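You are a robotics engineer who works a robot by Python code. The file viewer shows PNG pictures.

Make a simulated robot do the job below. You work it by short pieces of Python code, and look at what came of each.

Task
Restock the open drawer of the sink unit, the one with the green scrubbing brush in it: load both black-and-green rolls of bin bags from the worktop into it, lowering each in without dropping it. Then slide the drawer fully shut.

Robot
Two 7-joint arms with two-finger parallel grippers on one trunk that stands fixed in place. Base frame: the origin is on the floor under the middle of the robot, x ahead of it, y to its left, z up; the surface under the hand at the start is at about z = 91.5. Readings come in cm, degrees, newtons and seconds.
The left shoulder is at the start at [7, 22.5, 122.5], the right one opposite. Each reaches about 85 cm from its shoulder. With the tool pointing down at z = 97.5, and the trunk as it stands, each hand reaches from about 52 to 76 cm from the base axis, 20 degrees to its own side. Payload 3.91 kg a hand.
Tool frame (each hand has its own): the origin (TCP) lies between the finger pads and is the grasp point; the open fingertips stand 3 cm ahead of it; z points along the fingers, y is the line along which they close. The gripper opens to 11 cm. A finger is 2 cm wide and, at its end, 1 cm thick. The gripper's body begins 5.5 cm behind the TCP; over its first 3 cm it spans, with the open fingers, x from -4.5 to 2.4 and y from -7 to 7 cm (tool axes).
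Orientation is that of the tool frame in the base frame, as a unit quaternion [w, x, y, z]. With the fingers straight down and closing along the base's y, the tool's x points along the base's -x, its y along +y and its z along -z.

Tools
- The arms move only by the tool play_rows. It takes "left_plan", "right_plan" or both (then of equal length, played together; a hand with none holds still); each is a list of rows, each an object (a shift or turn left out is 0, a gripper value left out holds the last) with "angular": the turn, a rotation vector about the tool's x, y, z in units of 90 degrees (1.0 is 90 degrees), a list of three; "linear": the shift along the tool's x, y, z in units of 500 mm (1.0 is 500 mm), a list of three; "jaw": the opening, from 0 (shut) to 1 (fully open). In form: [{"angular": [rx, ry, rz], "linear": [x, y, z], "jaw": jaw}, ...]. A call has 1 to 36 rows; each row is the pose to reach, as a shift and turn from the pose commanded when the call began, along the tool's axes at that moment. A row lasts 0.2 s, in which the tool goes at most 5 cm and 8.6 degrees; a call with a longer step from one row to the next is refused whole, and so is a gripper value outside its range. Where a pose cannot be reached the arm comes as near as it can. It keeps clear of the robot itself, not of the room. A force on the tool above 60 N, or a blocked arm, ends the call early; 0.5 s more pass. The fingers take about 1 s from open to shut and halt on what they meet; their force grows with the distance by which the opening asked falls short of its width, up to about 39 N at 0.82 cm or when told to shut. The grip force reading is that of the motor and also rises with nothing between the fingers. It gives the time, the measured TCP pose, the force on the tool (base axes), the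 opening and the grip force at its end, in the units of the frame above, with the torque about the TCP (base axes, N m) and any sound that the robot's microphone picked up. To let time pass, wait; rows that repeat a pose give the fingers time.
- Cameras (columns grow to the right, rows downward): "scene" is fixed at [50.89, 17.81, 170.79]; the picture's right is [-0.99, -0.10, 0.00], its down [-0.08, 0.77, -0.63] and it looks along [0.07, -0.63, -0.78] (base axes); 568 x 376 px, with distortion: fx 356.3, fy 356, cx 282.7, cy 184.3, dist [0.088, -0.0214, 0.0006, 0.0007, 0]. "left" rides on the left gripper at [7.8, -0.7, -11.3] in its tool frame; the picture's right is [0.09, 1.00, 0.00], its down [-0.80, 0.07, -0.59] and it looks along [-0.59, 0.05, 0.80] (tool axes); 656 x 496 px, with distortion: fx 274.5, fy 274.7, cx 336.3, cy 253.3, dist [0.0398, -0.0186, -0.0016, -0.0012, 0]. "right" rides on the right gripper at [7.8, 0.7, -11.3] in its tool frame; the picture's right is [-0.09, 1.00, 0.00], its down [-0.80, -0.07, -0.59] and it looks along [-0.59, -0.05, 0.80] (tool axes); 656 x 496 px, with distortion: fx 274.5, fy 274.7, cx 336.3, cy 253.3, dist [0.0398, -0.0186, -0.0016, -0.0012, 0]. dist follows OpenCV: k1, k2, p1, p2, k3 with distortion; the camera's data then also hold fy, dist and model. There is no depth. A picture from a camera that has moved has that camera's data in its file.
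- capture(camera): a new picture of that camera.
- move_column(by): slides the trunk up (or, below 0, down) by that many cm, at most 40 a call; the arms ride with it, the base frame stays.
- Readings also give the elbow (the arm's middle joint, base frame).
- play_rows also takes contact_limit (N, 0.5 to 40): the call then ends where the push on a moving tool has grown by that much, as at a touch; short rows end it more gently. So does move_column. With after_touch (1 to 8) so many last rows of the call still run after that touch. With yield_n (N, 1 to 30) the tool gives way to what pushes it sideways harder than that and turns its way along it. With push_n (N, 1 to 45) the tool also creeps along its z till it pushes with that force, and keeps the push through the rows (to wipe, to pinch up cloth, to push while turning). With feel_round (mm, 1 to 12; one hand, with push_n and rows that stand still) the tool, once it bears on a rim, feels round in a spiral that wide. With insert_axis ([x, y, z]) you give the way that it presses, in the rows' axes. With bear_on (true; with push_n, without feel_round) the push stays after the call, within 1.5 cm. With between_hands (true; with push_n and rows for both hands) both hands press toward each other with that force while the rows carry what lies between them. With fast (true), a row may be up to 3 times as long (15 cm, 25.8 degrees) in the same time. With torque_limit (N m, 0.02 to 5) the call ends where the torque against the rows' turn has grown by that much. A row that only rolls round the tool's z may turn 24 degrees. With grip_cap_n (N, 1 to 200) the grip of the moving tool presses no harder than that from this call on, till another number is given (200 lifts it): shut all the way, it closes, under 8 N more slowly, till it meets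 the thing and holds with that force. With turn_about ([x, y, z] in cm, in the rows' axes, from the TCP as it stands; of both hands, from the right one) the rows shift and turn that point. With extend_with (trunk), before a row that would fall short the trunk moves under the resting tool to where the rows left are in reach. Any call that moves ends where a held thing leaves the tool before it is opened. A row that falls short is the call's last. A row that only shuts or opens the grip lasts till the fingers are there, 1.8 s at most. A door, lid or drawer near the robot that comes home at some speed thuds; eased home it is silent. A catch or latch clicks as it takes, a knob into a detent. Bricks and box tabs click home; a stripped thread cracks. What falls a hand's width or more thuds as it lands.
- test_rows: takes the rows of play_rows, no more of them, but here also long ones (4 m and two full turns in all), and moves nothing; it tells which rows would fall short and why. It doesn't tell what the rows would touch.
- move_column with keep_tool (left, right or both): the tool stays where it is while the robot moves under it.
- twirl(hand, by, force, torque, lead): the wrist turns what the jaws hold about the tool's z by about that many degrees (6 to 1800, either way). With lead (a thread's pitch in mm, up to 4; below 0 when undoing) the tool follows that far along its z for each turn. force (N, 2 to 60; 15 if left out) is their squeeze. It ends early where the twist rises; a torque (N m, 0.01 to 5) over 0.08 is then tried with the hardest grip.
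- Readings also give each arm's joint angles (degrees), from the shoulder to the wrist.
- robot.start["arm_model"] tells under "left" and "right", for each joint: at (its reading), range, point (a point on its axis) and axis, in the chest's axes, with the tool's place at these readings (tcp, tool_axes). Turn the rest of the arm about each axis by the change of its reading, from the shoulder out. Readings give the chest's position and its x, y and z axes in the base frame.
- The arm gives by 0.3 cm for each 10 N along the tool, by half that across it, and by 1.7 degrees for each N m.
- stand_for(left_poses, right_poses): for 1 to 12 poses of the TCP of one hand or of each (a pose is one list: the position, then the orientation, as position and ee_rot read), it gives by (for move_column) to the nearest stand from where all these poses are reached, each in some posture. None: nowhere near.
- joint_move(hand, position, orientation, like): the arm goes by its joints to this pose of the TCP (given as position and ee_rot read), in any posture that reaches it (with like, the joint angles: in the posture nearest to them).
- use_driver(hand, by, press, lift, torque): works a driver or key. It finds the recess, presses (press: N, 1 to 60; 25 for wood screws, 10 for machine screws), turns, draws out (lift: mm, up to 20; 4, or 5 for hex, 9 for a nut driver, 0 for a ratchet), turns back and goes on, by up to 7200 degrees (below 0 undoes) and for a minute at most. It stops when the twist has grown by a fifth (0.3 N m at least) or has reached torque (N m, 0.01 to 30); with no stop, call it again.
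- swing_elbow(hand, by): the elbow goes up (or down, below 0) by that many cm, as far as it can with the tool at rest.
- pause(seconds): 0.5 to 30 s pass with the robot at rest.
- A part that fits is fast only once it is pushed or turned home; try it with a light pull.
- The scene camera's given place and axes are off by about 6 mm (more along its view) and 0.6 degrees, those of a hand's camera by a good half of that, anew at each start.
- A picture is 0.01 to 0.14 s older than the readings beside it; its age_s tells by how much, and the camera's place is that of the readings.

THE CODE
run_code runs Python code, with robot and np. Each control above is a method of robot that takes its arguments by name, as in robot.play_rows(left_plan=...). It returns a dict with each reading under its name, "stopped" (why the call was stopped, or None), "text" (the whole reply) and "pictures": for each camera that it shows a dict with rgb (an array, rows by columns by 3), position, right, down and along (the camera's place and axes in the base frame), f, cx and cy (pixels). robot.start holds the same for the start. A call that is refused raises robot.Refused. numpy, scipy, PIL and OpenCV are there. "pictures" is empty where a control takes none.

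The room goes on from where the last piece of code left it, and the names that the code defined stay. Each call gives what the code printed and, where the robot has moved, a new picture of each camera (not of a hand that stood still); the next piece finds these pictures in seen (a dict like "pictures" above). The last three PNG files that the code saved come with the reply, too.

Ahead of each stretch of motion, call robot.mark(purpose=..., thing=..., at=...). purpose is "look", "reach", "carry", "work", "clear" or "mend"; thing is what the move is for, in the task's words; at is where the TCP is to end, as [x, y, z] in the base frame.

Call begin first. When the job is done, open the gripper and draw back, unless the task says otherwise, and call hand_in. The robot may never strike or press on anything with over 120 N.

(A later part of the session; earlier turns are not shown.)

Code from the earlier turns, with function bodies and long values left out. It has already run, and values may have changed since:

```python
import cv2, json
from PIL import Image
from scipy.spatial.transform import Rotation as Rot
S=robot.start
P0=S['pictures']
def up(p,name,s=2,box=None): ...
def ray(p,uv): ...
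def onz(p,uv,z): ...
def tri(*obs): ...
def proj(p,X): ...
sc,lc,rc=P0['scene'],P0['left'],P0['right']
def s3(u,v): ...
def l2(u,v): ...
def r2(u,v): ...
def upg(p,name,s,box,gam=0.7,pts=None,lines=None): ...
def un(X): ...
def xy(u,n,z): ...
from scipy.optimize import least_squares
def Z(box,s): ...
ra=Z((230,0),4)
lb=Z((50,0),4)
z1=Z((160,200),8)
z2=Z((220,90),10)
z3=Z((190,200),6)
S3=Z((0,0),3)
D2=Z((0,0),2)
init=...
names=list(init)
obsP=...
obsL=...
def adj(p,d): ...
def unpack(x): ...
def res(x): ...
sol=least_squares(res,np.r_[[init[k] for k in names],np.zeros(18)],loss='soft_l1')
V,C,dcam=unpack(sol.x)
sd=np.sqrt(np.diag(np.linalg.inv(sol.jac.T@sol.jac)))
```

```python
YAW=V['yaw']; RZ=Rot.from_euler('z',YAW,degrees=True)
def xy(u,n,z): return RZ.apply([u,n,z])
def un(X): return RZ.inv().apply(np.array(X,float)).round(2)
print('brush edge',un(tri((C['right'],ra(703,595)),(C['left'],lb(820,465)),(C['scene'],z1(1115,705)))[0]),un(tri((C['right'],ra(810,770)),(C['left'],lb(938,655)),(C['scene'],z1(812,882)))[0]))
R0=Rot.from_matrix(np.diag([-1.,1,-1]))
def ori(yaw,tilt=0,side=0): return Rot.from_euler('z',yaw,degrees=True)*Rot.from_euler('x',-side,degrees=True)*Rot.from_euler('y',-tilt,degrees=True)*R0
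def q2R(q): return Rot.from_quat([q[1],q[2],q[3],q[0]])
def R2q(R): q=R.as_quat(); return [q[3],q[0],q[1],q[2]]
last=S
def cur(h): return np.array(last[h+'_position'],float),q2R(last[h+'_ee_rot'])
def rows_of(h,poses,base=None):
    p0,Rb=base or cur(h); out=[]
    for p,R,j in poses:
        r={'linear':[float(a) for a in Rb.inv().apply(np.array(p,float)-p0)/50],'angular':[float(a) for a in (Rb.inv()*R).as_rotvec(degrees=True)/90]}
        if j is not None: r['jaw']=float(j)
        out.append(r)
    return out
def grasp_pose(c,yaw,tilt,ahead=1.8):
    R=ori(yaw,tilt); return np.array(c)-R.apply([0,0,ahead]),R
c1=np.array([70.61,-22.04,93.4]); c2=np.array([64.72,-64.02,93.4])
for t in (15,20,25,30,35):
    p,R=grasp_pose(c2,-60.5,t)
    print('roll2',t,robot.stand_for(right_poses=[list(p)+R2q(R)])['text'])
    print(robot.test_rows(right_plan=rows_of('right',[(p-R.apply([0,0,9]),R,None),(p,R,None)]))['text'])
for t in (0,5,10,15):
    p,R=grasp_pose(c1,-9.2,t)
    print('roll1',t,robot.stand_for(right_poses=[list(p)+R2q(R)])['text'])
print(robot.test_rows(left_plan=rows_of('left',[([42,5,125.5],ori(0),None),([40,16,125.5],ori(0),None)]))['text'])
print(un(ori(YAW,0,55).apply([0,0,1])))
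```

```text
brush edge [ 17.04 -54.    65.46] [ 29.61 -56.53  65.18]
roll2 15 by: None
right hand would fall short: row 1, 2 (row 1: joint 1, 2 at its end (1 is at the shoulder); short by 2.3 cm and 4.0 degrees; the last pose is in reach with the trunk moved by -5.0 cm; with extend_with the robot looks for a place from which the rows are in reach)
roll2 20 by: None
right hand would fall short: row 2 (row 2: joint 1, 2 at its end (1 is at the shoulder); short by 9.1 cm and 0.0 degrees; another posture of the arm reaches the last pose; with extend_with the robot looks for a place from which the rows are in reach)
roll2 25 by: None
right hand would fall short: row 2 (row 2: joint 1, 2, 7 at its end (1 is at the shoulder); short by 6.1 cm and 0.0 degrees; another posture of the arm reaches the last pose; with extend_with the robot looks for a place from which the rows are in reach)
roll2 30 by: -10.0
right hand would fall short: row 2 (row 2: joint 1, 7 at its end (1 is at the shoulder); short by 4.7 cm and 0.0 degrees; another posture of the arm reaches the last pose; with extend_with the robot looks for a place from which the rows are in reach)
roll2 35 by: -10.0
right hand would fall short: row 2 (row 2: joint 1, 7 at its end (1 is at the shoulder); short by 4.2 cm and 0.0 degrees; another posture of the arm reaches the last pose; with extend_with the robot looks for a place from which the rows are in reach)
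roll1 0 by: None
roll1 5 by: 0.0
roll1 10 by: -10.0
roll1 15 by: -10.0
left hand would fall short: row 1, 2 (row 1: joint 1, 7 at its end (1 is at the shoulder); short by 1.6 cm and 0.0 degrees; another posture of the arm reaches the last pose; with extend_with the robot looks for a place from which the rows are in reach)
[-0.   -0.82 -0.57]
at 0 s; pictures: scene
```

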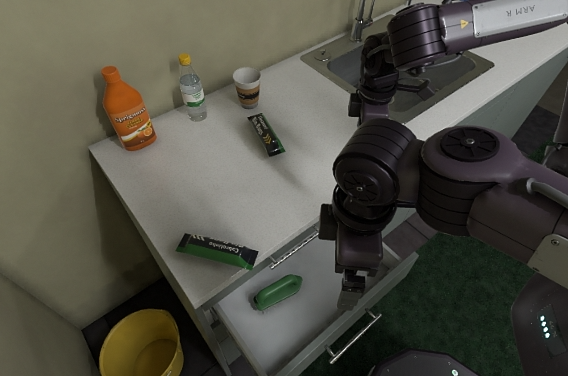

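```python
AM=S['arm_model']
def fk(h,q,chest=None,full=False):
    m=AM[h]; R=np.eye(3); t=np.zeros(3); pts=[];axs=[]
    for i in range(7):
        a=np.array(m['axis'][i]); a=a/np.linalg.norm(a); p=np.array(m['point'][i])
        pts.append(R@p+t); axs.append(R@a)
        Ri=cv2.Rodrigues(a*np.radians(q[i]-m['at'][i]))[0]
        t=t+R@(p-Ri@p); R=R@Ri
    cp=np.array(last['chest position']) if chest is None else np.array(chest); CA=np.array(last['chest axes']).T
    P=CA@(R@np.array(m['tcp'])+t)+cp; RR=CA@R@np.array(m['tool_axes']).T
    if full: return P,RR,np.array(pts)@CA.T+cp,np.array(axs)@CA.T
    return P,RR
for h in('left','right'): print(fk(h,S[h+'_joint angles'])[0],S[h+'_position'])
def ik(h,p,R,q0,chest=None,it=60):
    rg=np.array(AM[h]['range']); q=np.array(q0,float); Rm=R.as_matrix()
    for _ in range(it):
        P,RR,pts,axs=fk(h,q,chest,True)
        e=np.r_[p-P,20*Rot.from_matrix(Rm@RR.T).as_rotvec()]
        if np.linalg.norm(e)<.02: break
        J=np.vstack([np.cross(axs,P-pts).T,20*axs.T])
        dq=np.degrees(J.T@np.linalg.solve(J@J.T+1.0*np.eye(6),e)); dq*=min(1,20/np.abs(dq).max())
        q=np.clip(q+dq,rg[:,0],rg[:,1])
    return q,np.linalg.norm(e)
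rng=np.random.default_rng(0)
def sols(h,p,R,dz=0,n=40,show=4):
    rg=np.array(AM[h]['range']); out=[]; ch=np.array(last['chest position'])+[0,0,dz]
    for _ in range(n):
        q,e=ik(h,np.array(p,float),R,rng.uniform(rg[:,0],rg[:,1]),ch)
        if e<.1: out.append((np.minimum(q-rg[:,0],rg[:,1]-q).min(),q,fk(h,q,ch,True)[2][3]))
    out.sort(key=lambda a:-a[0])
    for m,q,el in out[:show]: print('   margin',round(m),q.round(),'elbow',el.round())
    return out
for dz in (0,-10):
  print('DZ',dz)
  for nm,(p,R) in dict(r2_30=grasp_pose(c2,-60.5,30),r2_35=grasp_pose(c2,-60.5,35),r2_40=grasp_pose(c2,-60.5,40),r1_20=grasp_pose(c1,-9.2,20),pA=grasp_pose(xy(26,-48,63.7),YAW,35),pB=grasp_pose(xy(2,-48,63.7),YAW,20),
     h0=(xy(13.4,-32.6,66.7),ori(YAW,0,55)),h1=(xy(13.4,-57.6,66.7),ori(YAW,0,55))).items():
    print(nm); sols('right',p,R,dz,n=25)
```

```text
[ 43.54973388  -6.53437108 125.18555832] [43.79, -6.73, 125.51]
[ 38.55990837 -40.04610859 116.91943466] [38.81, -40.2, 117.24]
DZ 0
r2_30
   margin 41 [ 50.  34.   3.  44.  -6. -74.  41.] elbow [ 27. -39. 108.]
   margin 37 [ 54.  40.  -7.  39. -31. -69.  69.] elbow [ 27. -42. 111.]
   margin 34 [ 58.  42. -13.  36. -39. -66.  77.] elbow [ 27. -42. 112.]
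   margin 29 [ 62.  22.  18.  31.  46. -60. -15.] elbow [ 32. -34. 111.]
r2_35
   margin 43 [ 45.  36.  -1.  49. -12. -72.  52.] elbow [ 26. -40. 107.]
   margin 43 [ 50.  42. -10.  45. -32. -67.  75.] elbow [ 26. -42. 109.]
   margin 42 [ 51.  43. -13.  44. -35. -66.  78.] elbow [ 26. -43. 110.]
   margin 38 [ 55.  21.  17.  40.  45. -59. -13.] elbow [ 31. -34. 108.]
r2_40
   margin 48 [ 43.  28.   5.  53.  22. -67.  19.] elbow [ 26. -37. 105.]
   margin 47 [ 42.  30.   3.  53.  18. -68.  24.] elbow [ 26. -38. 105.]
   margin 47 [ 50.  47. -23.  49. -37. -61.  89.] elbow [ 24. -44. 110.]
   margin 47 [ 42.  40.  -6.  54. -16. -68.  62.] elbow [ 24. -42. 107.]
r1_20
   margin 24 [ 44.   1.  -7.  67.  13. -91.   2.] elbow [ 29. -23. 102.]
   margin 22 [ 46.  -1.  -9.  64.  33. -90. -16.] elbow [ 30. -22. 103.]
   margin 16 [ 53.  -7.  -5.  53.  65. -83. -48.] elbow [ 32. -19. 106.]
   margin 15 [ 53.  -8.  -3.  52.  67. -82. -51.] elbow [ 32. -18. 106.]
pA
   margin 52 [ 18.  33. -44.  70. -32. -16.  30.] elbow [ 17. -38.  98.]
   margin 52 [ 18.  32. -43.  70. -32. -17.  29.] elbow [ 16. -37.  98.]
   margin 51 [ 47.  41. -96.  72. -13.  -5.  63.] elbow [ 24. -41. 106.]
   margin 50 [ 15.  30. -37.  69. -34. -19.  25.] elbow [ 16. -37.  97.]
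pB
   margin 44 [-14.  55. -22.  92. -40. -18.  31.] elbow [  5. -47. 105.]
   margin 21 [-12.  -2.  39.  88. -61. -61. -25.] elbow [  3. -23.  93.]
   margin 16 [ -9.  -7.  44.  88. -59. -65. -33.] elbow [  4. -20.  93.]
   margin 15 [ -9.  -8.  45.  88. -59. -65. -34.] elbow [  4. -20.  93.]
h0
   margin 12 [  35.   21. -108.   85.  -18. -103.   71.] elbow [ 23. -32.  99.]
   margin 12 [  39.   19. -122.   85.   22. -103.   42.] elbow [ 25. -31.  99.]
   margin 10 [  41.   13. -132.   80.   52. -105.   21.] elbow [ 25. -28.  99.]
   margin 9 [-20. -11. -37.  74.  75.  -9. -68.] elbow [ -1. -16.  94.]
h1
   margin 46 [ 33.  37. -92.  72.  29. -69.  12.] elbow [ 21. -39. 101.]
   margin 44 [ 37.  37. -96.  73.  22. -71.  21.] elbow [ 22. -39. 102.]
   margin 43 [  44.   38. -104.   74.    6.  -72.   39.] elbow [ 24. -39. 104.]
   margin 29 [  6.  17. -42.  66.  55. -41. -46.] elbow [ 12. -30.  94.]
DZ -10
r2_30
   margin 34 [ 62.  40.  -2.  43. -37. -81.  67.] elbow [ 28. -42. 103.]
   margin 32 [ 59.  31.   1.  46.  28. -83.   7.] elbow [ 30. -38. 101.]
   margin 28 [ 70.  25.   8.  32.  56. -70. -23.] elbow [ 33. -35. 105.]
   margin 25 [ 73.  24.  11.  29.  59. -66. -28.] elbow [ 34. -35. 106.]
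r2_35
   margin 36 [ 61.  44. -10.  45. -48. -75.  83.] elbow [ 27. -43. 104.]
   margin 33 [ 61.  26.   5.  44.  51. -74. -16.] elbow [ 32. -36. 101.]
   margin 33 [ 53.  32.   1.  54.  20. -82.  16.] elbow [ 29. -39.  99.]
   margin 32 [ 52.  34.   2.  55.   7. -83.  29.] elbow [ 28. -40.  99.]
r2_40
   margin 39 [ 53.  44.  -7.  55. -38. -76.  77.] elbow [ 26. -43. 101.]
   margin 36 [ 49.  32.   0.  58.  24. -79.  15.] elbow [ 28. -39.  98.]
   margin 35 [ 48.  34.   0.  59.  16. -80.  23.] elbow [ 27. -39.  97.]
   margin 35 [ 48.  38.  -0.  60.  -9. -80.  48.] elbow [ 26. -41.  98.]
r1_20
   margin 13 [  53.   -0.    1.   69.  -18. -102.   25.] elbow [ 32. -23.  96.]
   margin 12 [  55.   -1.    7.   65.  -41. -103.   43.] elbow [ 33. -22.  97.]
   margin 11 [  60.    3.  -21.   58.   63. -104.  -38.] elbow [ 34. -23.  99.]
   margin 11 [  62.    2.  -23.   54.   70. -104.  -46.] elbow [ 34. -23. 100.]
pA
   margin 53 [ 42.  51. -75.  91. -30. -14.  62.] elbow [ 21. -45.  98.]
   margin 41 [ 19.  42. -40.  89. -43. -23.  45.] elbow [ 16. -42.  91.]
   margin 41 [ 19.  42. -39.  89. -43. -24.  44.] elbow [ 16. -42.  91.]
   margin 37 [ 13.  36. -29.  89. -47. -28.  38.] elbow [ 14. -40.  89.]
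pB
   margin 34 [-22.  71. -12. 110. -45. -16.  50.] elbow [  5. -51. 102.]
   margin 34 [-22.  71. -13. 110. -44. -16.  50.] elbow [  5. -51. 102.]
   margin 33 [-18.  75. -20. 111. -41. -15.  52.] elbow [  6. -51. 104.]
   margin 33 [ 19.  83. -63. 111. -32. -11.  59.] elbow [ 10. -52. 108.]
h0
   margin 0 [  34.   30.  -98.  106.  -20. -115.   63.] elbow [ 22. -36.  90.]
   margin 0 [  33.   30.  -96.  106.  -23. -115.   64.] elbow [ 22. -36.  90.]
   margin 0 [  50.   25. -124.  106.   23. -115.   39.] elbow [ 28. -34.  94.]
   margin 0 [-25.  -8. -44.  97.  84. -12. -86.] elbow [ -4. -17.  85.]
h1
   margin 36 [ 36.  47. -89.  93.  40. -79.  -5.] elbow [ 20. -43.  95.]
   margin 36 [ 37.  48. -90.  93.  39. -79.  -4.] elbow [ 20. -43.  95.]
   margin 35 [ 39.  49. -92.  94.  32. -80.   4.] elbow [ 20. -44.  96.]
   margin 35 [ 54.  48. -99.  94. -30. -80.  63.] elbow [ 24. -44. 100.]
at 0 s; pictures: none, as the robot has not moved
```

```python
for tgt in ([42,12,126],[40,14,126],[44,12,128]):
  for yaw in (10,25,40):
    q,e=ik('left',np.array(tgt,float),ori(yaw),S['left_joint angles'])
    p0,Rl=cur('left')
    poses=[(p0+(np.array(tgt)-p0)*s,ori(yaw*s),None) for s in np.linspace(0,1,8)[1:]]
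    print(tgt,yaw,q.round(),round(e,2),robot.test_rows(left_plan=rows_of('left',poses))['text'][:150])
g2,R2=grasp_pose(c2,-60.5,32)
pre2=g2-R2.apply([0,0,7])+[0,0,3]
print(g2,pre2)
o=sols('right',pre2,R2,n=60,show=12)
q0=np.array(S['right_joint angles'])
for like in ([40,50,-5,72,-30,-70,70],[35,45,10,72,10,-75,30],[40,65,-15,72,-45,-60,90]):
    q1,e=ik('right',pre2,R2,like); print('goal',q1.round(),e)
    for s in np.linspace(0,1,9):
        P,RR,pts,_=fk('right',q0+(q1-q0)*s,None,True); print('  ',P.round(),RR[:,2].round(2),'elbow',pts[3].round(),'wrist',pts[5].round())
```

```text
[42, 12, 126] 10 [ 170.   10. -147.  105.  -38.   73. -172.] 3.95 left hand would fall short: row 5, 6, 7 (row 5: joint 1, 7 at its end (1 is at the shoulder); short by 0.5 cm and 0.0 degrees; another posture of the 
[42, 12, 126] 25 [ 170.   14. -141.  103.  -56.   70. -171.] 0.18 every row is in reach
[42, 12, 126] 40 [ 170.   14. -141.  103.  -56.   70. -156.] 0.15 every row is in reach
[40, 14, 126] 10 [ 170.   13. -147.  110.  -42.   72. -172.] 6.44 left hand would fall short: row 5, 6, 7 (row 5: joint 1, 7 at its end (1 is at the shoulder); short by 3.0 cm and 1.0 degrees; another posture of the 
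[40, 14, 126] 25 [ 170.   18. -140.  107.  -61.   69. -172.] 2.09 left hand would fall short: row 7 (row 7: joint 1, 7 at its end (1 is at the shoulder); short by 3.2 cm and 3.0 degrees; the last pose is in reach wit
[40, 14, 126] 40 [ 170.   20. -137.  106.  -67.   67. -163.] 0.04 every row is in reach
[44, 12, 128] 10 [ 170.    6. -147.   99.  -34.   77. -172.] 4.67 left hand would fall short: row 5, 6, 7 (row 5: joint 1, 7 at its end (1 is at the shoulder); short by 0.6 cm and 0.0 degrees; another posture of the 
[44, 12, 128] 25 [ 170.    8. -147.   97.  -51.   75. -172.] 0.73 left hand would fall short: row 7 (row 7: joint 1, 3, 7 at its end (1 is at the shoulder); short by 1.0 cm and 1.0 degrees; another posture of the arm
[44, 12, 128] 40 [ 170.    9. -146.   96.  -54.   74. -159.] 0.21 every row is in reach
[ 64.25029948 -63.18980715  94.92648657] [ 62.42368637 -59.9612794  103.86282325]
   margin 29 [ 52.  29.  -1.  57.  49. -86.  -8.] elbow [ 29. -37. 108.]
   margin 27 [ 108.    4.  117.   60.   39.   23. -109.] elbow [ 36. -27. 131.]
   margin 26 [ 47.  36.   8.  62. -30. -89.  62.] elbow [ 26. -40. 108.]
   margin 26 [101.   3. 103.  56.  52.  15. -97.] elbow [ 37. -26. 128.]
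   margin 26 [ 47.  32.   3.  63.  20. -89.  19.] elbow [ 27. -39. 107.]
   margin 26 [ 46.  34.   7.  64. -16. -89.  50.] elbow [ 26. -40. 107.]
   margin 25 [ 45.  34.   6.  65.  -6. -90.  41.] elbow [ 26. -39. 107.]
   margin 25 [ 45.  33.   6.  65.  -4. -90.  39.] elbow [ 26. -39. 106.]
   margin 25 [ 45.  33.   5.  65.   3. -90.  33.] elbow [ 26. -39. 106.]
   margin 24 [ 56.  41.  -0.  53. -60. -83.  92.] elbow [ 27. -42. 111.]
   margin 23 [ 56.  41.  -2.  52. -61. -82.  94.] elbow [ 27. -42. 112.]
   margin 18 [ 58.  24.   3.  50.  66. -79. -27.] elbow [ 31. -35. 110.]
goal [ 50.  37.   7.  59. -41. -88.  72.] 0.0019170365718149415
   [ 39. -40. 117.] [ 0.01  0.   -1.  ] elbow [  8. -43. 145.] wrist [ 38. -40. 136.]
   [ 45. -45. 120.] [ 0.36 -0.01 -0.93] elbow [  7. -47. 140.] wrist [ 38. -45. 137.]
   [ 51. -51. 123.] [ 0.64 -0.08 -0.76] elbow [  6. -50. 134.] wrist [ 38. -50. 137.]
   [ 54. -58. 125.] [ 0.79 -0.2  -0.57] elbow [  7. -52. 128.] wrist [ 39. -54. 136.]
   [ 56. -64. 125.] [ 0.82 -0.36 -0.45] elbow [  9. -53. 122.] wrist [ 40. -57. 133.]
   [ 57. -69. 122.] [ 0.74 -0.51 -0.43] elbow [ 13. -52. 117.] wrist [ 43. -59. 130.]
   [ 58. -70. 116.] [ 0.61 -0.59 -0.53] elbow [ 17. -49. 113.] wrist [ 47. -59. 126.]
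   [ 60. -67. 109.] [ 0.45 -0.57 -0.69] elbow [ 22. -46. 110.] wrist [ 52. -56. 122.]
   [ 62. -60. 104.] [ 0.26 -0.46 -0.85] elbow [ 26. -41. 109.] wrist [ 57. -51. 120.]
goal [ 46.  33.   5.  65.   7. -90.  30.] 0.0023640541293766396
   [ 39. -40. 117.] [ 0.01  0.   -1.  ] elbow [  8. -43. 145.] wrist [ 38. -40. 136.]
   [ 47. -44. 120.] [ 0.42  0.04 -0.91] elbow [  7. -47. 140.] wrist [ 39. -44. 137.]
   [ 54. -48. 125.] [ 0.76  0.01 -0.65] elbow [  7. -51. 134.] wrist [ 40. -49. 137.]
   [ 59. -55. 129.] [ 0.93 -0.13 -0.34] elbow [  8. -52. 127.] wrist [ 41. -53. 136.]
   [ 60. -63. 131.] [ 0.92 -0.36 -0.12] elbow [ 10. -53. 121.] wrist [ 42. -56. 134.]
   [ 60. -69. 129.] [ 0.79 -0.61 -0.1 ] elbow [ 13. -51. 116.] wrist [ 45. -58. 131.]
   [ 60. -72. 122.] [ 0.61 -0.75 -0.28] elbow [ 17. -48. 111.] wrist [ 48. -58. 127.]
   [ 61. -69. 112.] [ 0.43 -0.7  -0.57] elbow [ 22. -44. 108.] wrist [ 53. -56. 123.]
   [ 62. -60. 104.] [ 0.26 -0.46 -0.85] elbow [ 26. -39. 106.] wrist [ 57. -51. 120.]
goal [ 58.  42.  -4.  51. -64. -80.  97.] 0.00027689320861999113
   [ 39. -40. 117.] [ 0.01  0.   -1.  ] elbow [  8. -43. 145.] wrist [ 38. -40. 136.]
   [ 44. -46. 120.] [ 0.33 -0.03 -0.94] elbow [  6. -47. 140.] wrist [ 38. -46. 138.]
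   [ 48. -53. 122.] [ 0.56 -0.11 -0.82] elbow [  6. -50. 135.] wrist [ 37. -51. 138.]
   [ 50. -60. 123.] [ 0.68 -0.22 -0.7 ] elbow [  7. -52. 129.] wrist [ 37. -56. 136.]
   [ 52. -66. 121.] [ 0.7  -0.34 -0.63] elbow [  9. -53. 123.] wrist [ 39. -60. 133.]
   [ 54. -69. 117.] [ 0.64 -0.44 -0.63] elbow [ 12. -52. 119.] wrist [ 42. -61. 129.]
   [ 56. -70. 112.] [ 0.54 -0.48 -0.69] elbow [ 17. -50. 115.] wrist [ 46. -60. 125.]
   [ 59. -66. 107.] [ 0.41 -0.48 -0.78] elbow [ 22. -47. 113.] wrist [ 51. -57. 122.]
   [ 62. -60. 104.] [ 0.26 -0.46 -0.85] elbow [ 27. -43. 112.] wrist [ 57. -51. 120.]
at 0 s; pictures: scene
```

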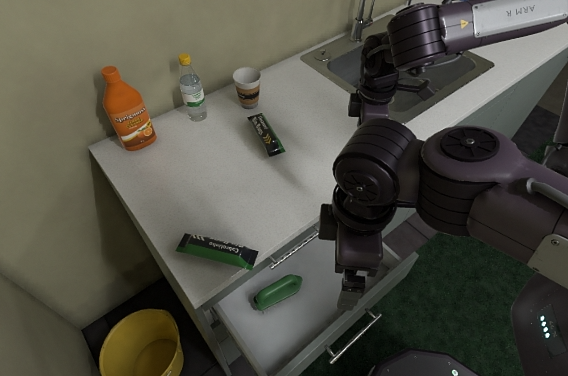

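```python
from scipy.spatial.transform import Slerp
def ease(n):
    t=np.linspace(0,1,n+1)[1:]; return 0.5*t+0.5*(3*t*t-2*t**3)
def line(a,b,n,j0=None,j1=None):
    sl=Slerp([0,1],Rot.concatenate([a[1],b[1]]))
    return [(np.array(a[0])+(np.array(b[0])-np.array(a[0]))*s,sl(min(s,1)),None if j1 is None else j0+(j1-j0)*s) for s in ease(n)]
def show(r,h='right'):
    print('stopped:',r['stopped'],'t',r['time']); 
    for k in r:
        if k.startswith(h) or 'sound' in k: print('  ',k,r[k])
    print('   unit frame',un(r[h+'_position']),'chest',r.get('chest position'))
def play(h,poses,**kw):
    global last
    last=robot.play_rows(**{h+'_plan':rows_of(h,poses)},**kw); show(last,h); return last
robot.mark(purpose='clear',thing='room over the open drawer',at=[42,11,126])
play('left',line(cur('left'),([42,11,126],ori(32)),7))
robot.mark(purpose='reach',thing='far roll of bin bags',at=[float(a) for a in g2])
last=robot.joint_move(hand='right',position=[float(a) for a in pre2],orientation=[float(a) for a in R2q(R2)],like=[50,37,7,59,-41,-88,72]); print(last['text'])
```

```text
stopped: None t 2.5
   left_position [41.88, 11.12, 125.72]
   left_ee_rot [-0.001, -0.273, 0.962, 0.0]
   left_ft_force [-0.5, 0.3, -0.3]
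   left_wrist_torque [0.0, -0.01, 0.0]
   left_opening 11.0
   left_finger_force 0.1
   left_joint angles [169.7, 14.3, -139.5, 103.8, -55.0, 68.6, -162.0]
   left_elbow [13.92, 28.72, 151.28]
   left joints allow a turn about the tool's z of [10.0, -340.0]
   unit frame [ 37.51 -21.69 125.72] chest [0.37, -0.14, 122.92]
time: 7.2
left_position: [41.85, 11.07, 125.74]
left_ee_rot: [-0.001, -0.273, 0.962, 0.0]
left_ft_force: [0.1, -0.1, 0.8]
left_wrist_torque: [0.02, 0.02, 0.0]
left_opening: 11.0
left_finger_force: 0.1
left_joint angles: [169.9, 14.5, -139.4, 104.0, -55.2, 68.6, -162.0]
left_elbow: [13.64, 28.93, 151.08]
right_position: [62.45, -59.89, 103.91]
right_ee_rot: [0.239, 0.485, 0.83, -0.138]
right_ft_force: [0.1, -0.1, -0.4]
right_wrist_torque: [0.02, 0.01, 0.0]
right_opening: 10.98
right_finger_force: 0.0
right_joint angles: [48.7, 37.0, 7.7, 60.4, -42.4, -87.8, 73.5]
right_elbow: [26.47, -40.77, 108.31]
trunk travel left (down, up): [-72.0, 22.0]
chest position: [0.52, -0.16, 122.88]
chest axes: [[1.0, 0.0, -0.0038], [0.0, 1.0, 0.0016], [0.0038, -0.0016, 1.0]]
at 7 s; pictures: scene, right, left
```

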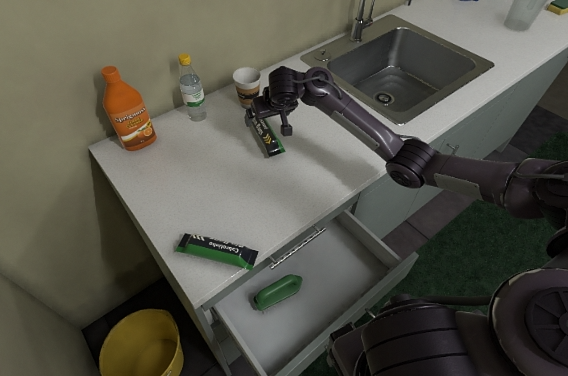

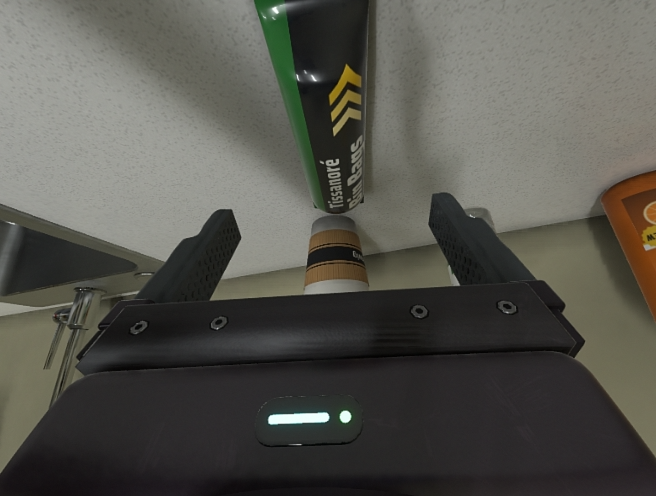

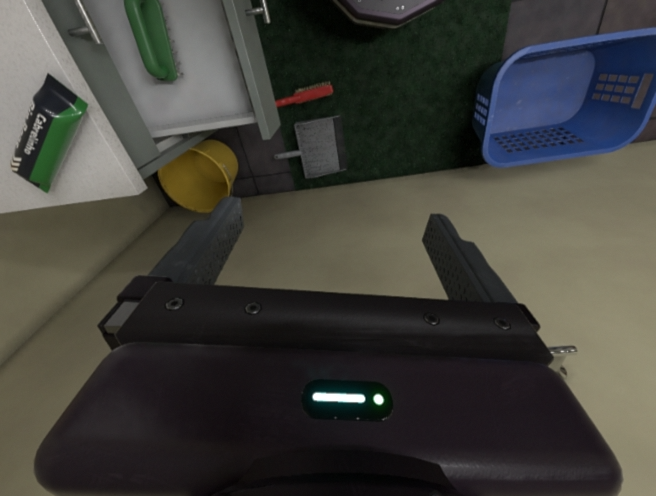

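```python
P1=dict(seen)
def cadj(name,p):
    # carry the fitted mount error along with the camera
    i=('scene','left','right').index(name); d=dcam[i]
    A0=np.array([P0[name][k] for k in('right','down','along')]).T; A1=np.array([p[k] for k in('right','down','along')]).T
    M=A1@A0.T; return adj(p,np.r_[M@d[:3],M@d[3:]])
def roll_lines(c,yaw,L=19.2,W=5.1):
    a=Rot.from_euler('z',yaw,degrees=True); Q=[c+a.apply([sx*L/2,sy*W/2,0]) for sx,sy in((1,1),(1,-1),(-1,-1),(-1,1))]
    return [(Q[i],Q[(i+1)%4]) for i in range(4)]+[(c+a.apply([0,-2.3,0]),c+a.apply([0,2.3,0])),(c+a.apply([-6,0,2]),c+a.apply([6,0,2]))]
def drawer_lines(s=0):
    v=V;L=[]
    L.append((xy(-30,v['nw'],v['zw']),xy(v['uw'],v['nw'],v['zw'])))
    for n in('nf','nfi'): L.append((xy(v['ufA'],v[n]-s,v['zf']),xy(v['ufB'],v[n]-s,v['zf'])))
    for u in('uiA','uiB'):
        for z in('zs','zb'): L.append((xy(v[u],v['ni']-s,v[z]),xy(v[u],-65,v[z])))
    L.append((xy(v['uA'],v['nd']-s,v['zd']),xy(v['uB'],v['nd']-s,v['zd']))); L.append((xy(v['uA'],v['nh'],v['zh']),xy(v['uB'],v['nh'],v['zh'])))
    return L
upg(cadj('right',P1['right']),'a.png',4,(190,0,490,310),lines=roll_lines(c2,-60.5))
upg(cadj('left',P1['left']),'b.png',4,(0,0,330,240),lines=roll_lines(c1,-9.2)+drawer_lines())
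upg(cadj('scene',P1['scene']),'c.png',5,(160,190,440,376),lines=roll_lines(c1,-9.2)+drawer_lines())
```

```text
at 7 s; pictures: a.png, b.png, c.png
```

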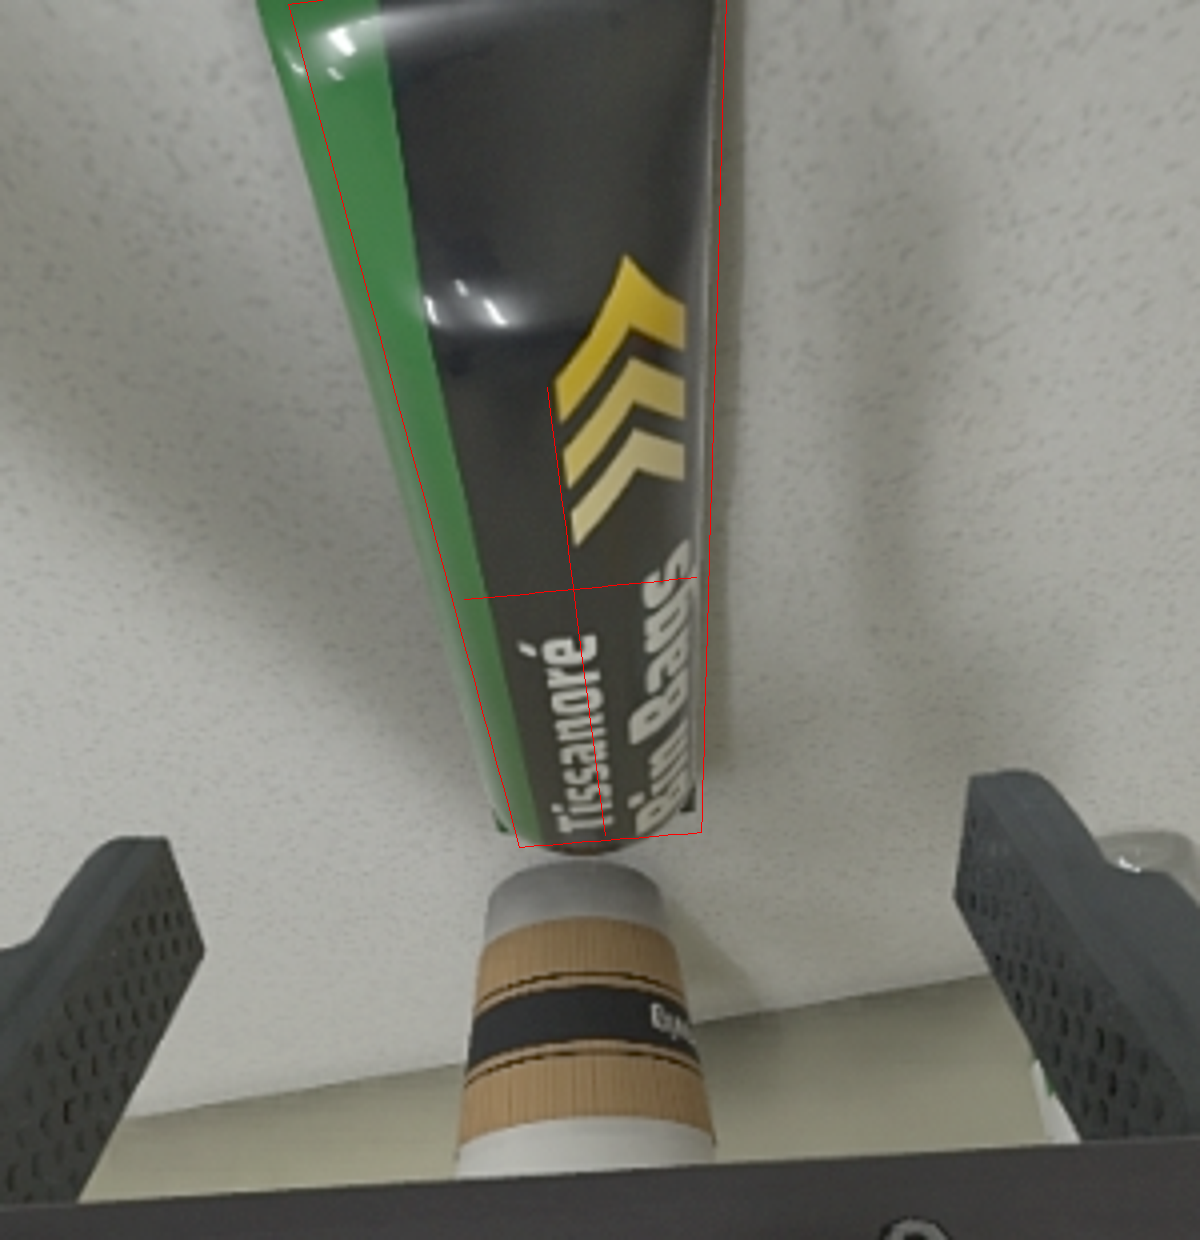

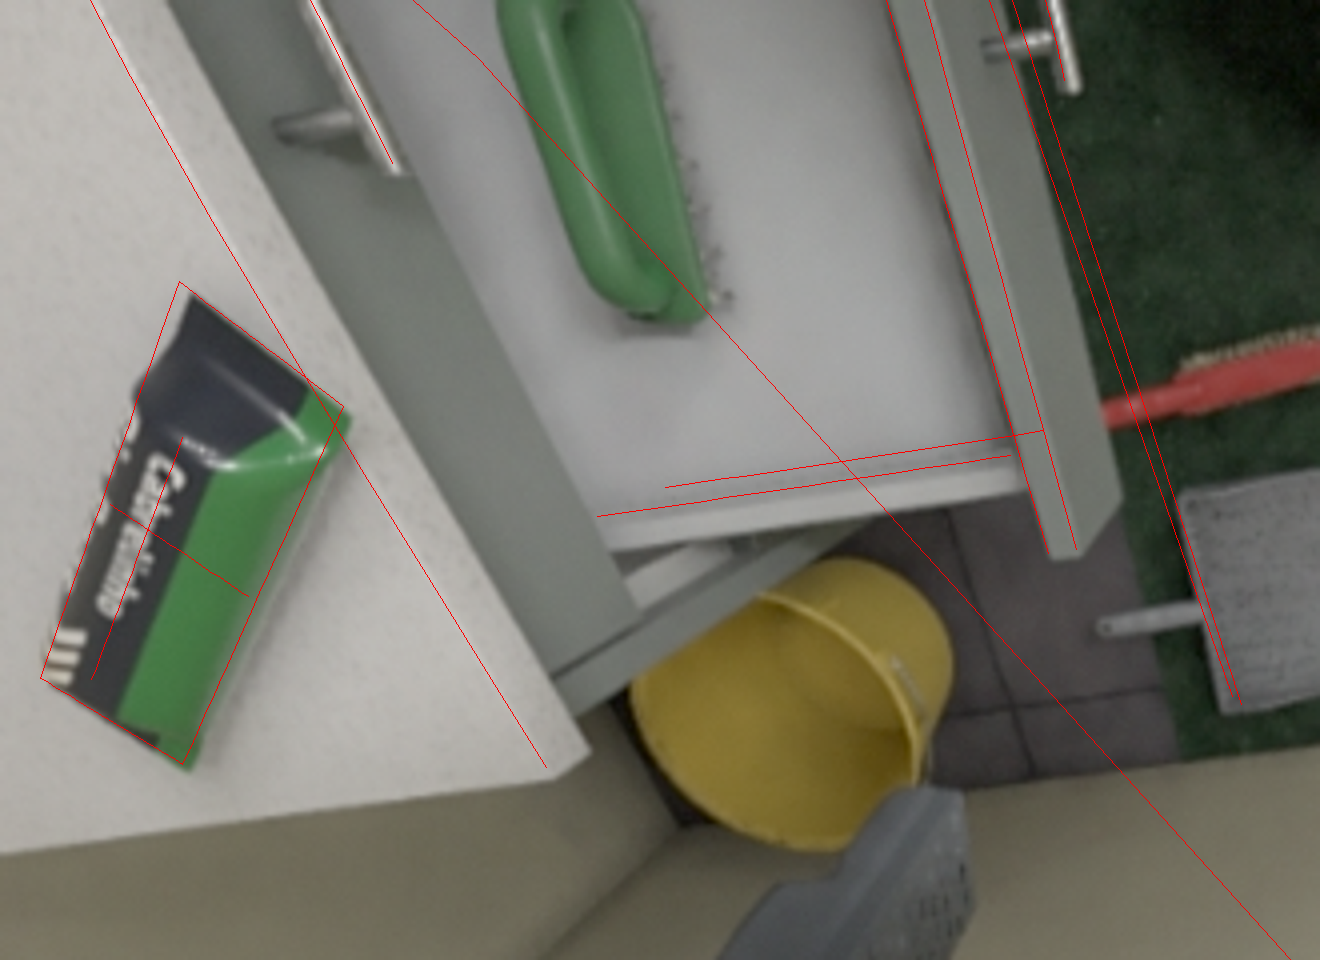

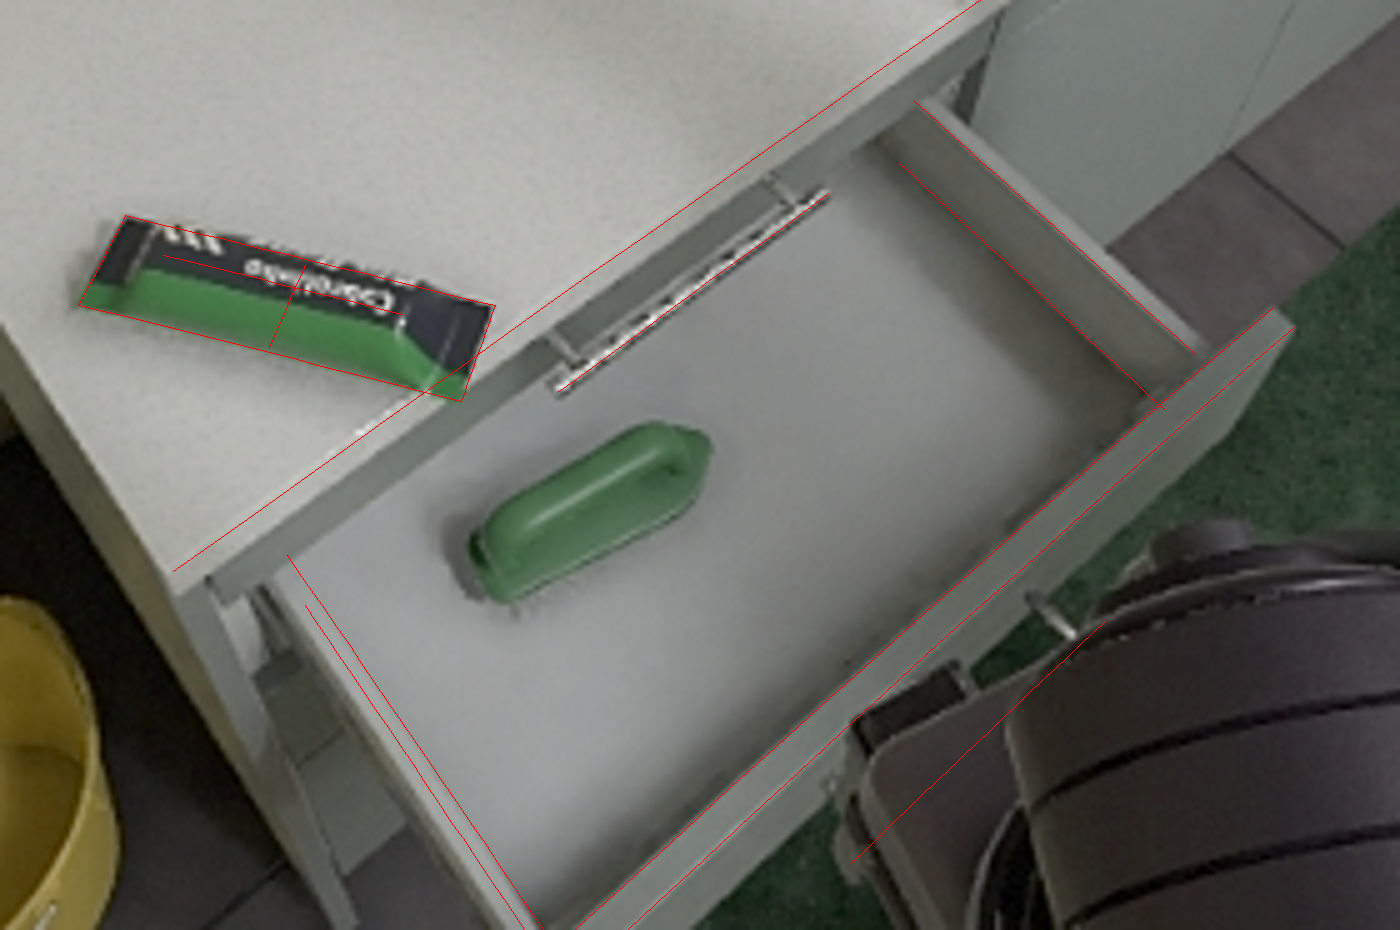

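```python
za=Z((190,0),4); pr=cadj('right',P1['right'])
print(tri((pr,za(498,832)),(C['scene'],z2(422,229))),tri((pr,za(698,810)),(C['scene'],z2(272,272))),tri((pr,za(626,255)),(C['scene'],z2(497,540))))
c2b=c2+R2.apply([0,-0.3,0])+Rot.from_euler('z',-60.5,degrees=True).apply([-0.3,0,0])
g2,R2=grasp_pose(c2b,-60.5,32,ahead=2.0); print(g2)
poses=line(cur('right'),(g2,R2),7,1.0,0.72)+[(g2,R2,0.72)]
t=robot.test_rows(right_plan=rows_of('right',poses))['text']; print(t)
if t.startswith('every'):
    robot.mark(purpose='reach',thing='far roll of bin bags',at=[float(a) for a in g2])
    play('right',poses[:-1])
    if last['stopped'] is None and np.linalg.norm(last['right_ft_force'])<4 and np.linalg.norm(cur('right')[0]-g2)<.5:
        last=robot.play_rows(right_plan=[{'jaw':0}],grip_cap_n=22); show(last)
```

```text
(array([ 67.64, -76.32,  91.29]), [0.02, 0.02]) (array([ 72.06, -72.01,  92.32]), [0.23, 0.23]) (array([ 62.13, -56.66,  96.  ]), [0.39, 0.39])
[ 63.78927676 -62.98418386  95.09609619]
every row is in reach
stopped: None t 8.9
   right_position [63.71, -63.05, 95.21]
   right_ee_rot [0.238, 0.483, 0.831, -0.141]
   right_ft_force [0.2, 0.3, -0.5]
   right_wrist_torque [-0.02, -0.01, 0.02]
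   right_opening 7.92
   right_finger_force 0.1
   right_joint angles [48.4, 40.4, -4.2, 46.3, -31.1, -70.8, 69.7]
   right_elbow [25.56, -41.61, 108.93]
   right joints allow a turn about the tool's z of [300.0, -330.0]
   unit frame [  0.61 -89.63  95.21] chest [0.53, -0.18, 122.88]
stopped: None t 10.7
   right_position [63.74, -63.05, 95.12]
   right_ee_rot [0.237, 0.483, 0.832, -0.138]
   right_ft_force [-0.5, -0.1, -0.1]
   right_mean force [-0.15, -0.04, 0.11]
   right_wrist_torque [-0.03, -0.04, -0.03]
   right_opening 4.97
   right_finger_force 19.0
   right_joint angles [48.8, 40.3, -3.9, 45.8, -31.1, -70.7, 69.4]
   right_elbow [25.69, -41.76, 108.66]
   right joints allow a turn about the tool's z of [300.0, -330.0]
   unit frame [  0.63 -89.65  95.12] chest [0.51, -0.15, 122.88]
at 11 s; pictures: scene, right
```

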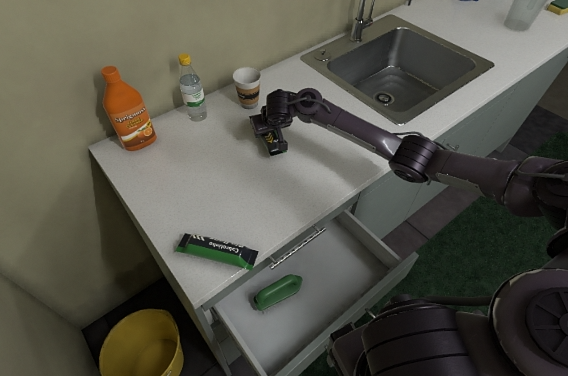

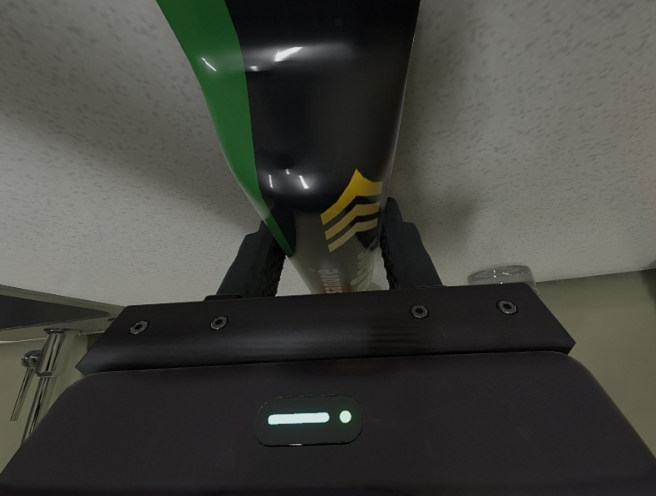

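```python
def path(wps,vmax=4.2,wmax=7.6,r=5.0,acc=2.2):
    """wps: list of (pos,R,jaw); polyline with rounded corners, eased at both ends"""
    P=[np.array(w[0],float) for w in wps]; Rs=Rot.concatenate([w[1] for w in wps]); J=[w[2] for w in wps]
    d=[max(np.linalg.norm(P[i+1]-P[i])/vmax,np.degrees((Rs[i].inv()*Rs[i+1]).magnitude())/wmax,1e-3) for i in range(len(P)-1)]
    T=np.r_[0,np.cumsum(d)]; sl=Slerp(T,Rs); n=int(np.ceil(T[-1]+acc)); out=[]
    for t in np.linspace(0,T[-1]+acc,n+1)[1:]:
        ts=np.clip(np.linspace(t-acc,t,21),0,T[-1])
        p=np.array([np.interp(ts,T,[a[k] for a in P]).mean() for k in range(3)])
        out.append((p,sl(ts).mean(),None if J[0] is None else float(np.clip(np.interp(ts,T,J).mean(),0,1))))
    return out
def sim(h,poses,every=3):
    q=np.array(last[h+'_joint angles'])
    for i,(p,R,j) in enumerate(poses):
        q,e=ik(h,p,R,q); pts=fk(h,q,None,True)[2]
        if i%every==0 or i==len(poses)-1: print(i,un(p).round(1),q.round(),round(e,1),'elbow',un(pts[3]).round(),'wrist',un(pts[5]).round())
p0,Rc=cur('right'); RA=ori(YAW,32)
hgt=p0[2]-91.4
poses=path([(p0,Rc,None),(p0+[-1.5,2.5,7.5],R2,None),(xy(22,-48.7,103),ori(YAW-8,32),None),(xy(24,-48.5,96),RA,None),(xy(24,-48.4,68.5),RA,None)],vmax=3.8,acc=3)
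print(len(poses)); sim('right',poses,2)
print(robot.test_rows(right_plan=rows_of('right',poses))['text'])
```

```text
28
0 [  0.7 -89.4  95.7] [ 49.  40.  -3.  46. -32. -72.  69.] 0.0 elbow [-11. -48. 109.] wrist [  3. -80. 112.]
2 [  1.2 -87.6  99.7] [ 47.  39.   3.  55. -38. -80.  72.] 0.0 elbow [-11. -47. 108.] wrist [  4. -78. 116.]
4 [  3.3 -83.2 102.6] [ 42.  32.  17.  70. -52. -89.  71.] 0.0 elbow [ -9. -46. 105.] wrist [  4. -73. 119.]
6 [  6.4 -77.4 102.7] [ 39.  18.  31.  83. -66. -97.  63.] 0.0 elbow [ -5. -42. 102.] wrist [  5. -67. 119.]
8 [  9.5 -71.7 102.8] [  42.    0.   45.   94.  -75. -106.   48.] 0.0 elbow [  3. -37. 101.] wrist [  6. -62. 119.]
10 [ 12.7 -65.9 102.8] [  46.  -16.   55.  104.  -77. -113.   27.] 0.0 elbow [  9. -32. 103.] wrist [  6. -58. 119.]
12 [ 15.8 -60.2 102.9] [  37.  -23.   46.  114.  -53. -112.   -1.] 0.7 elbow [  9. -26. 101.] wrist [  7. -54. 119.]
14 [ 18.9 -54.4 102.9] [  24.  -23.   27.  121.  -20. -112.  -30.] 0.0 elbow [  6. -22.  98.] wrist [ 10. -51. 119.]
16 [ 21.8 -49.8 101.5] [  17.  -23.   17.  122.   -5. -112.  -47.] 0.0 elbow [  4. -20.  96.] wrist [ 12. -48. 118.]
18 [ 23.6 -48.5  95.8] [  12.  -23.   13.  117.    6. -105.  -63.] 0.0 elbow [  2. -18.  96.] wrist [ 14. -48. 112.]
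20 [ 24.  -48.5  88.5] [  8. -23.  13. 110.  25. -96. -84.] 0.6 elbow [  1. -17.  95.] wrist [ 14. -49. 105.]
22 [ 24.  -48.4  81.2] [  10.  -23.   22.  101.   37.  -85. -106.] 7.2 elbow [  2. -18.  95.] wrist [ 11. -51.  98.]
24 [ 24.  -48.4  73.8] [  6. -23.  32.  90. -29. -73. -50.] 0.8 elbow [  0. -16.  95.] wrist [ 14. -49.  90.]
26 [ 24.  -48.4  69.2] [  6. -20.  31.  81. -27. -66. -52.] 0.0 elbow [ -1. -18.  94.] wrist [ 14. -48.  85.]
27 [ 24.  -48.4  68.5] [  6. -20.  31.  80. -27. -64. -52.] 0.0 elbow [ -1. -18.  94.] wrist [ 14. -48.  85.]
every row is in reach
at 11 s; pictures: scene
```

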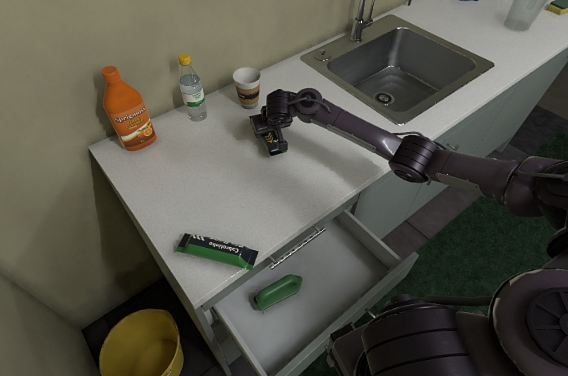

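```python
sols('right',xy(22,-48.7,103),ori(YAW-8,32),n=40,show=8)
base=[(p0+[-1.5,2.5,7.5],R2,None),(xy(22,-48.7,103),ori(YAW-8,32),None),(xy(24,-48.5,96),RA,None),(xy(24,-48.4,65),RA,None)]
for t1 in (10,15,20):
    g1,R1=grasp_pose(c1,-9.2,t1,2.0); RB=ori(YAW,t1)
    seq=base+[(xy(24,-48.4,100),RB,None),(g1+[-3,0.5,8],R1,None),(g1,R1,None),(g1+[-2,0,7],R1,None),(xy(12,-48.6,101),RB,None),(xy(2,-48.6,80),RB,None),(xy(2,-48.6,65),RB,None),(xy(2,-48.6,80),RB,None),
      (xy(10,-29,80),ori(YAW,0,35),None),(xy(11,-28,71),ori(YAW,0,48),None),(xy(11,-32.7,67),ori(YAW,0,48),None),(xy(11,-58,67),ori(YAW,0,48),None)]
    print(t1,robot.test_rows(right_plan=rows_of('right',seq))['text'])
```

```text
margin 23 [ 123.   64. -122.  121.  -51.    0.  110.] elbow [ 20. -49. 129.]
   margin 21 [-39. 125.  35. 123. -37.   4. 116.] elbow [ 20. -46. 135.]
   margin 21 [ 94.  67. -88. 120. -63.  -5. 106.] elbow [ 21. -49. 123.]
   margin 12 [-30. 135.  21. 123. -25.   6. 121.] elbow [ 20. -43. 140.]
   margin 10 [-29. 137.  19. 123. -22.   7. 122.] elbow [ 20. -42. 141.]
   margin 0 [-66. 114.  69. 121. -55.  -1. 109.] elbow [ 20. -49. 127.]
   margin 0 [  18.  -23.   15.  124.   -5. -115.  -46.] elbow [ 18. -11.  97.]
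   margin 0 [ 142.   54. -147.  123.  -36.    4.  116.] elbow [ 20. -46. 136.]
10 right hand would fall short: row 13, 14, 15 (row 13: joint 5, 7 at its end (1 is at the shoulder); short by 3.6 cm and 6.0 degrees; another posture of the arm reaches the last pose; with extend_with the robot looks for a place from which the rows are in reach)
15 right hand would fall short: row 13, 14, 15 (row 13: joint 5, 7 at its end (1 is at the shoulder); short by 3.5 cm and 7.0 degrees; another posture of the arm reaches the last pose; with extend_with the robot looks for a place from which the rows are in reach)
20 right hand would fall short: row 13, 14, 15 (row 13: joint 5, 7 at its end (1 is at the shoulder); short by 3.6 cm and 7.0 degrees; another posture of the arm reaches the last pose; with extend_with the robot looks for a place from which the rows are in reach)
at 11 s; pictures: scene
```

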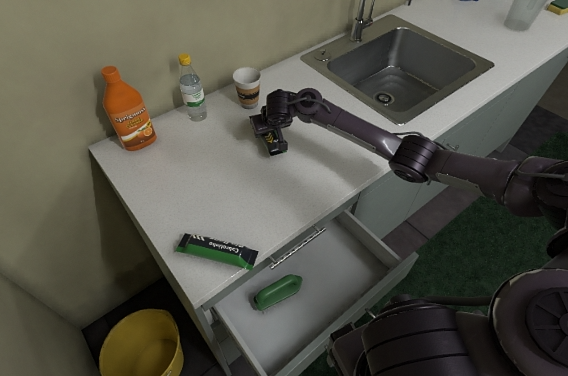

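```python
poses=path([(p0,Rc,None),(p0+[-1.5,2.5,6.5],R2,None),(xy(22.5,-48.9,102),ori(YAW-8,32),None),(xy(24,-48.5,96),RA,None),(xy(24,-48.4,68.5),RA,None)],vmax=3.8,acc=3)
t=robot.test_rows(right_plan=rows_of('right',poses))['text']; print(t)
if t.startswith('every'):
    robot.mark(purpose='carry',thing='far roll of bin bags',at=[float(a) for a in xy(24,-48.4,65.4)])
    play('right',poses); print(last['text'])
```

```text
every row is in reach
stopped: None t 19.1
   right_position [51.25, -17.4, 68.39]
   right_ee_rot [0.255, -0.367, 0.889, 0.105]
   right_ft_force [-0.1, 0.1, -2.1]
   right_wrist_torque [0.0, 0.0, 0.0]
   right_opening 4.97
   right_finger_force 18.8
   right_joint angles [45.9, 45.5, -88.7, 79.2, -21.7, -9.6, 61.6]
   right_elbow [23.0, -42.29, 107.19]
   right joints allow a turn about the tool's z of [200.0, -270.0]
   unit frame [ 24.01 -48.5   68.39] chest [0.47, -0.1, 123.07]
time: 19.1
left_position: [41.87, 11.08, 125.73]
left_ee_rot: [-0.001, -0.273, 0.962, 0.0]
left_ft_force: [-0.2, 0.3, -0.5]
left_wrist_torque: [0.0, 0.01, 0.02]
left_opening: 11.0
left_finger_force: 0.0
left_joint angles: [169.7, 14.5, -139.2, 104.0, -55.2, 68.4, -161.8]
left_elbow: [13.61, 28.58, 151.27]
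right_position: [51.25, -17.4, 68.39]
right_ee_rot: [0.255, -0.367, 0.889, 0.105]
right_ft_force: [-0.1, 0.1, -2.1]
right_wrist_torque: [0.0, 0.0, 0.0]
right_opening: 4.97
right_finger_force: 18.8
right_joint angles: [45.9, 45.5, -88.7, 79.2, -21.7, -9.6, 61.6]
right_elbow: [23.0, -42.29, 107.19]
right joints allow a turn about the tool's z of: [200.0, -270.0]
trunk travel left (down, up): [-72.0, 22.0]
chest position: [0.47, -0.1, 123.07]
chest axes: [[1.0, 0.0, -0.0037], [0.0, 1.0, 0.0009], [0.0037, -0.0009, 1.0]]
at 19 s; pictures: scene, right
```

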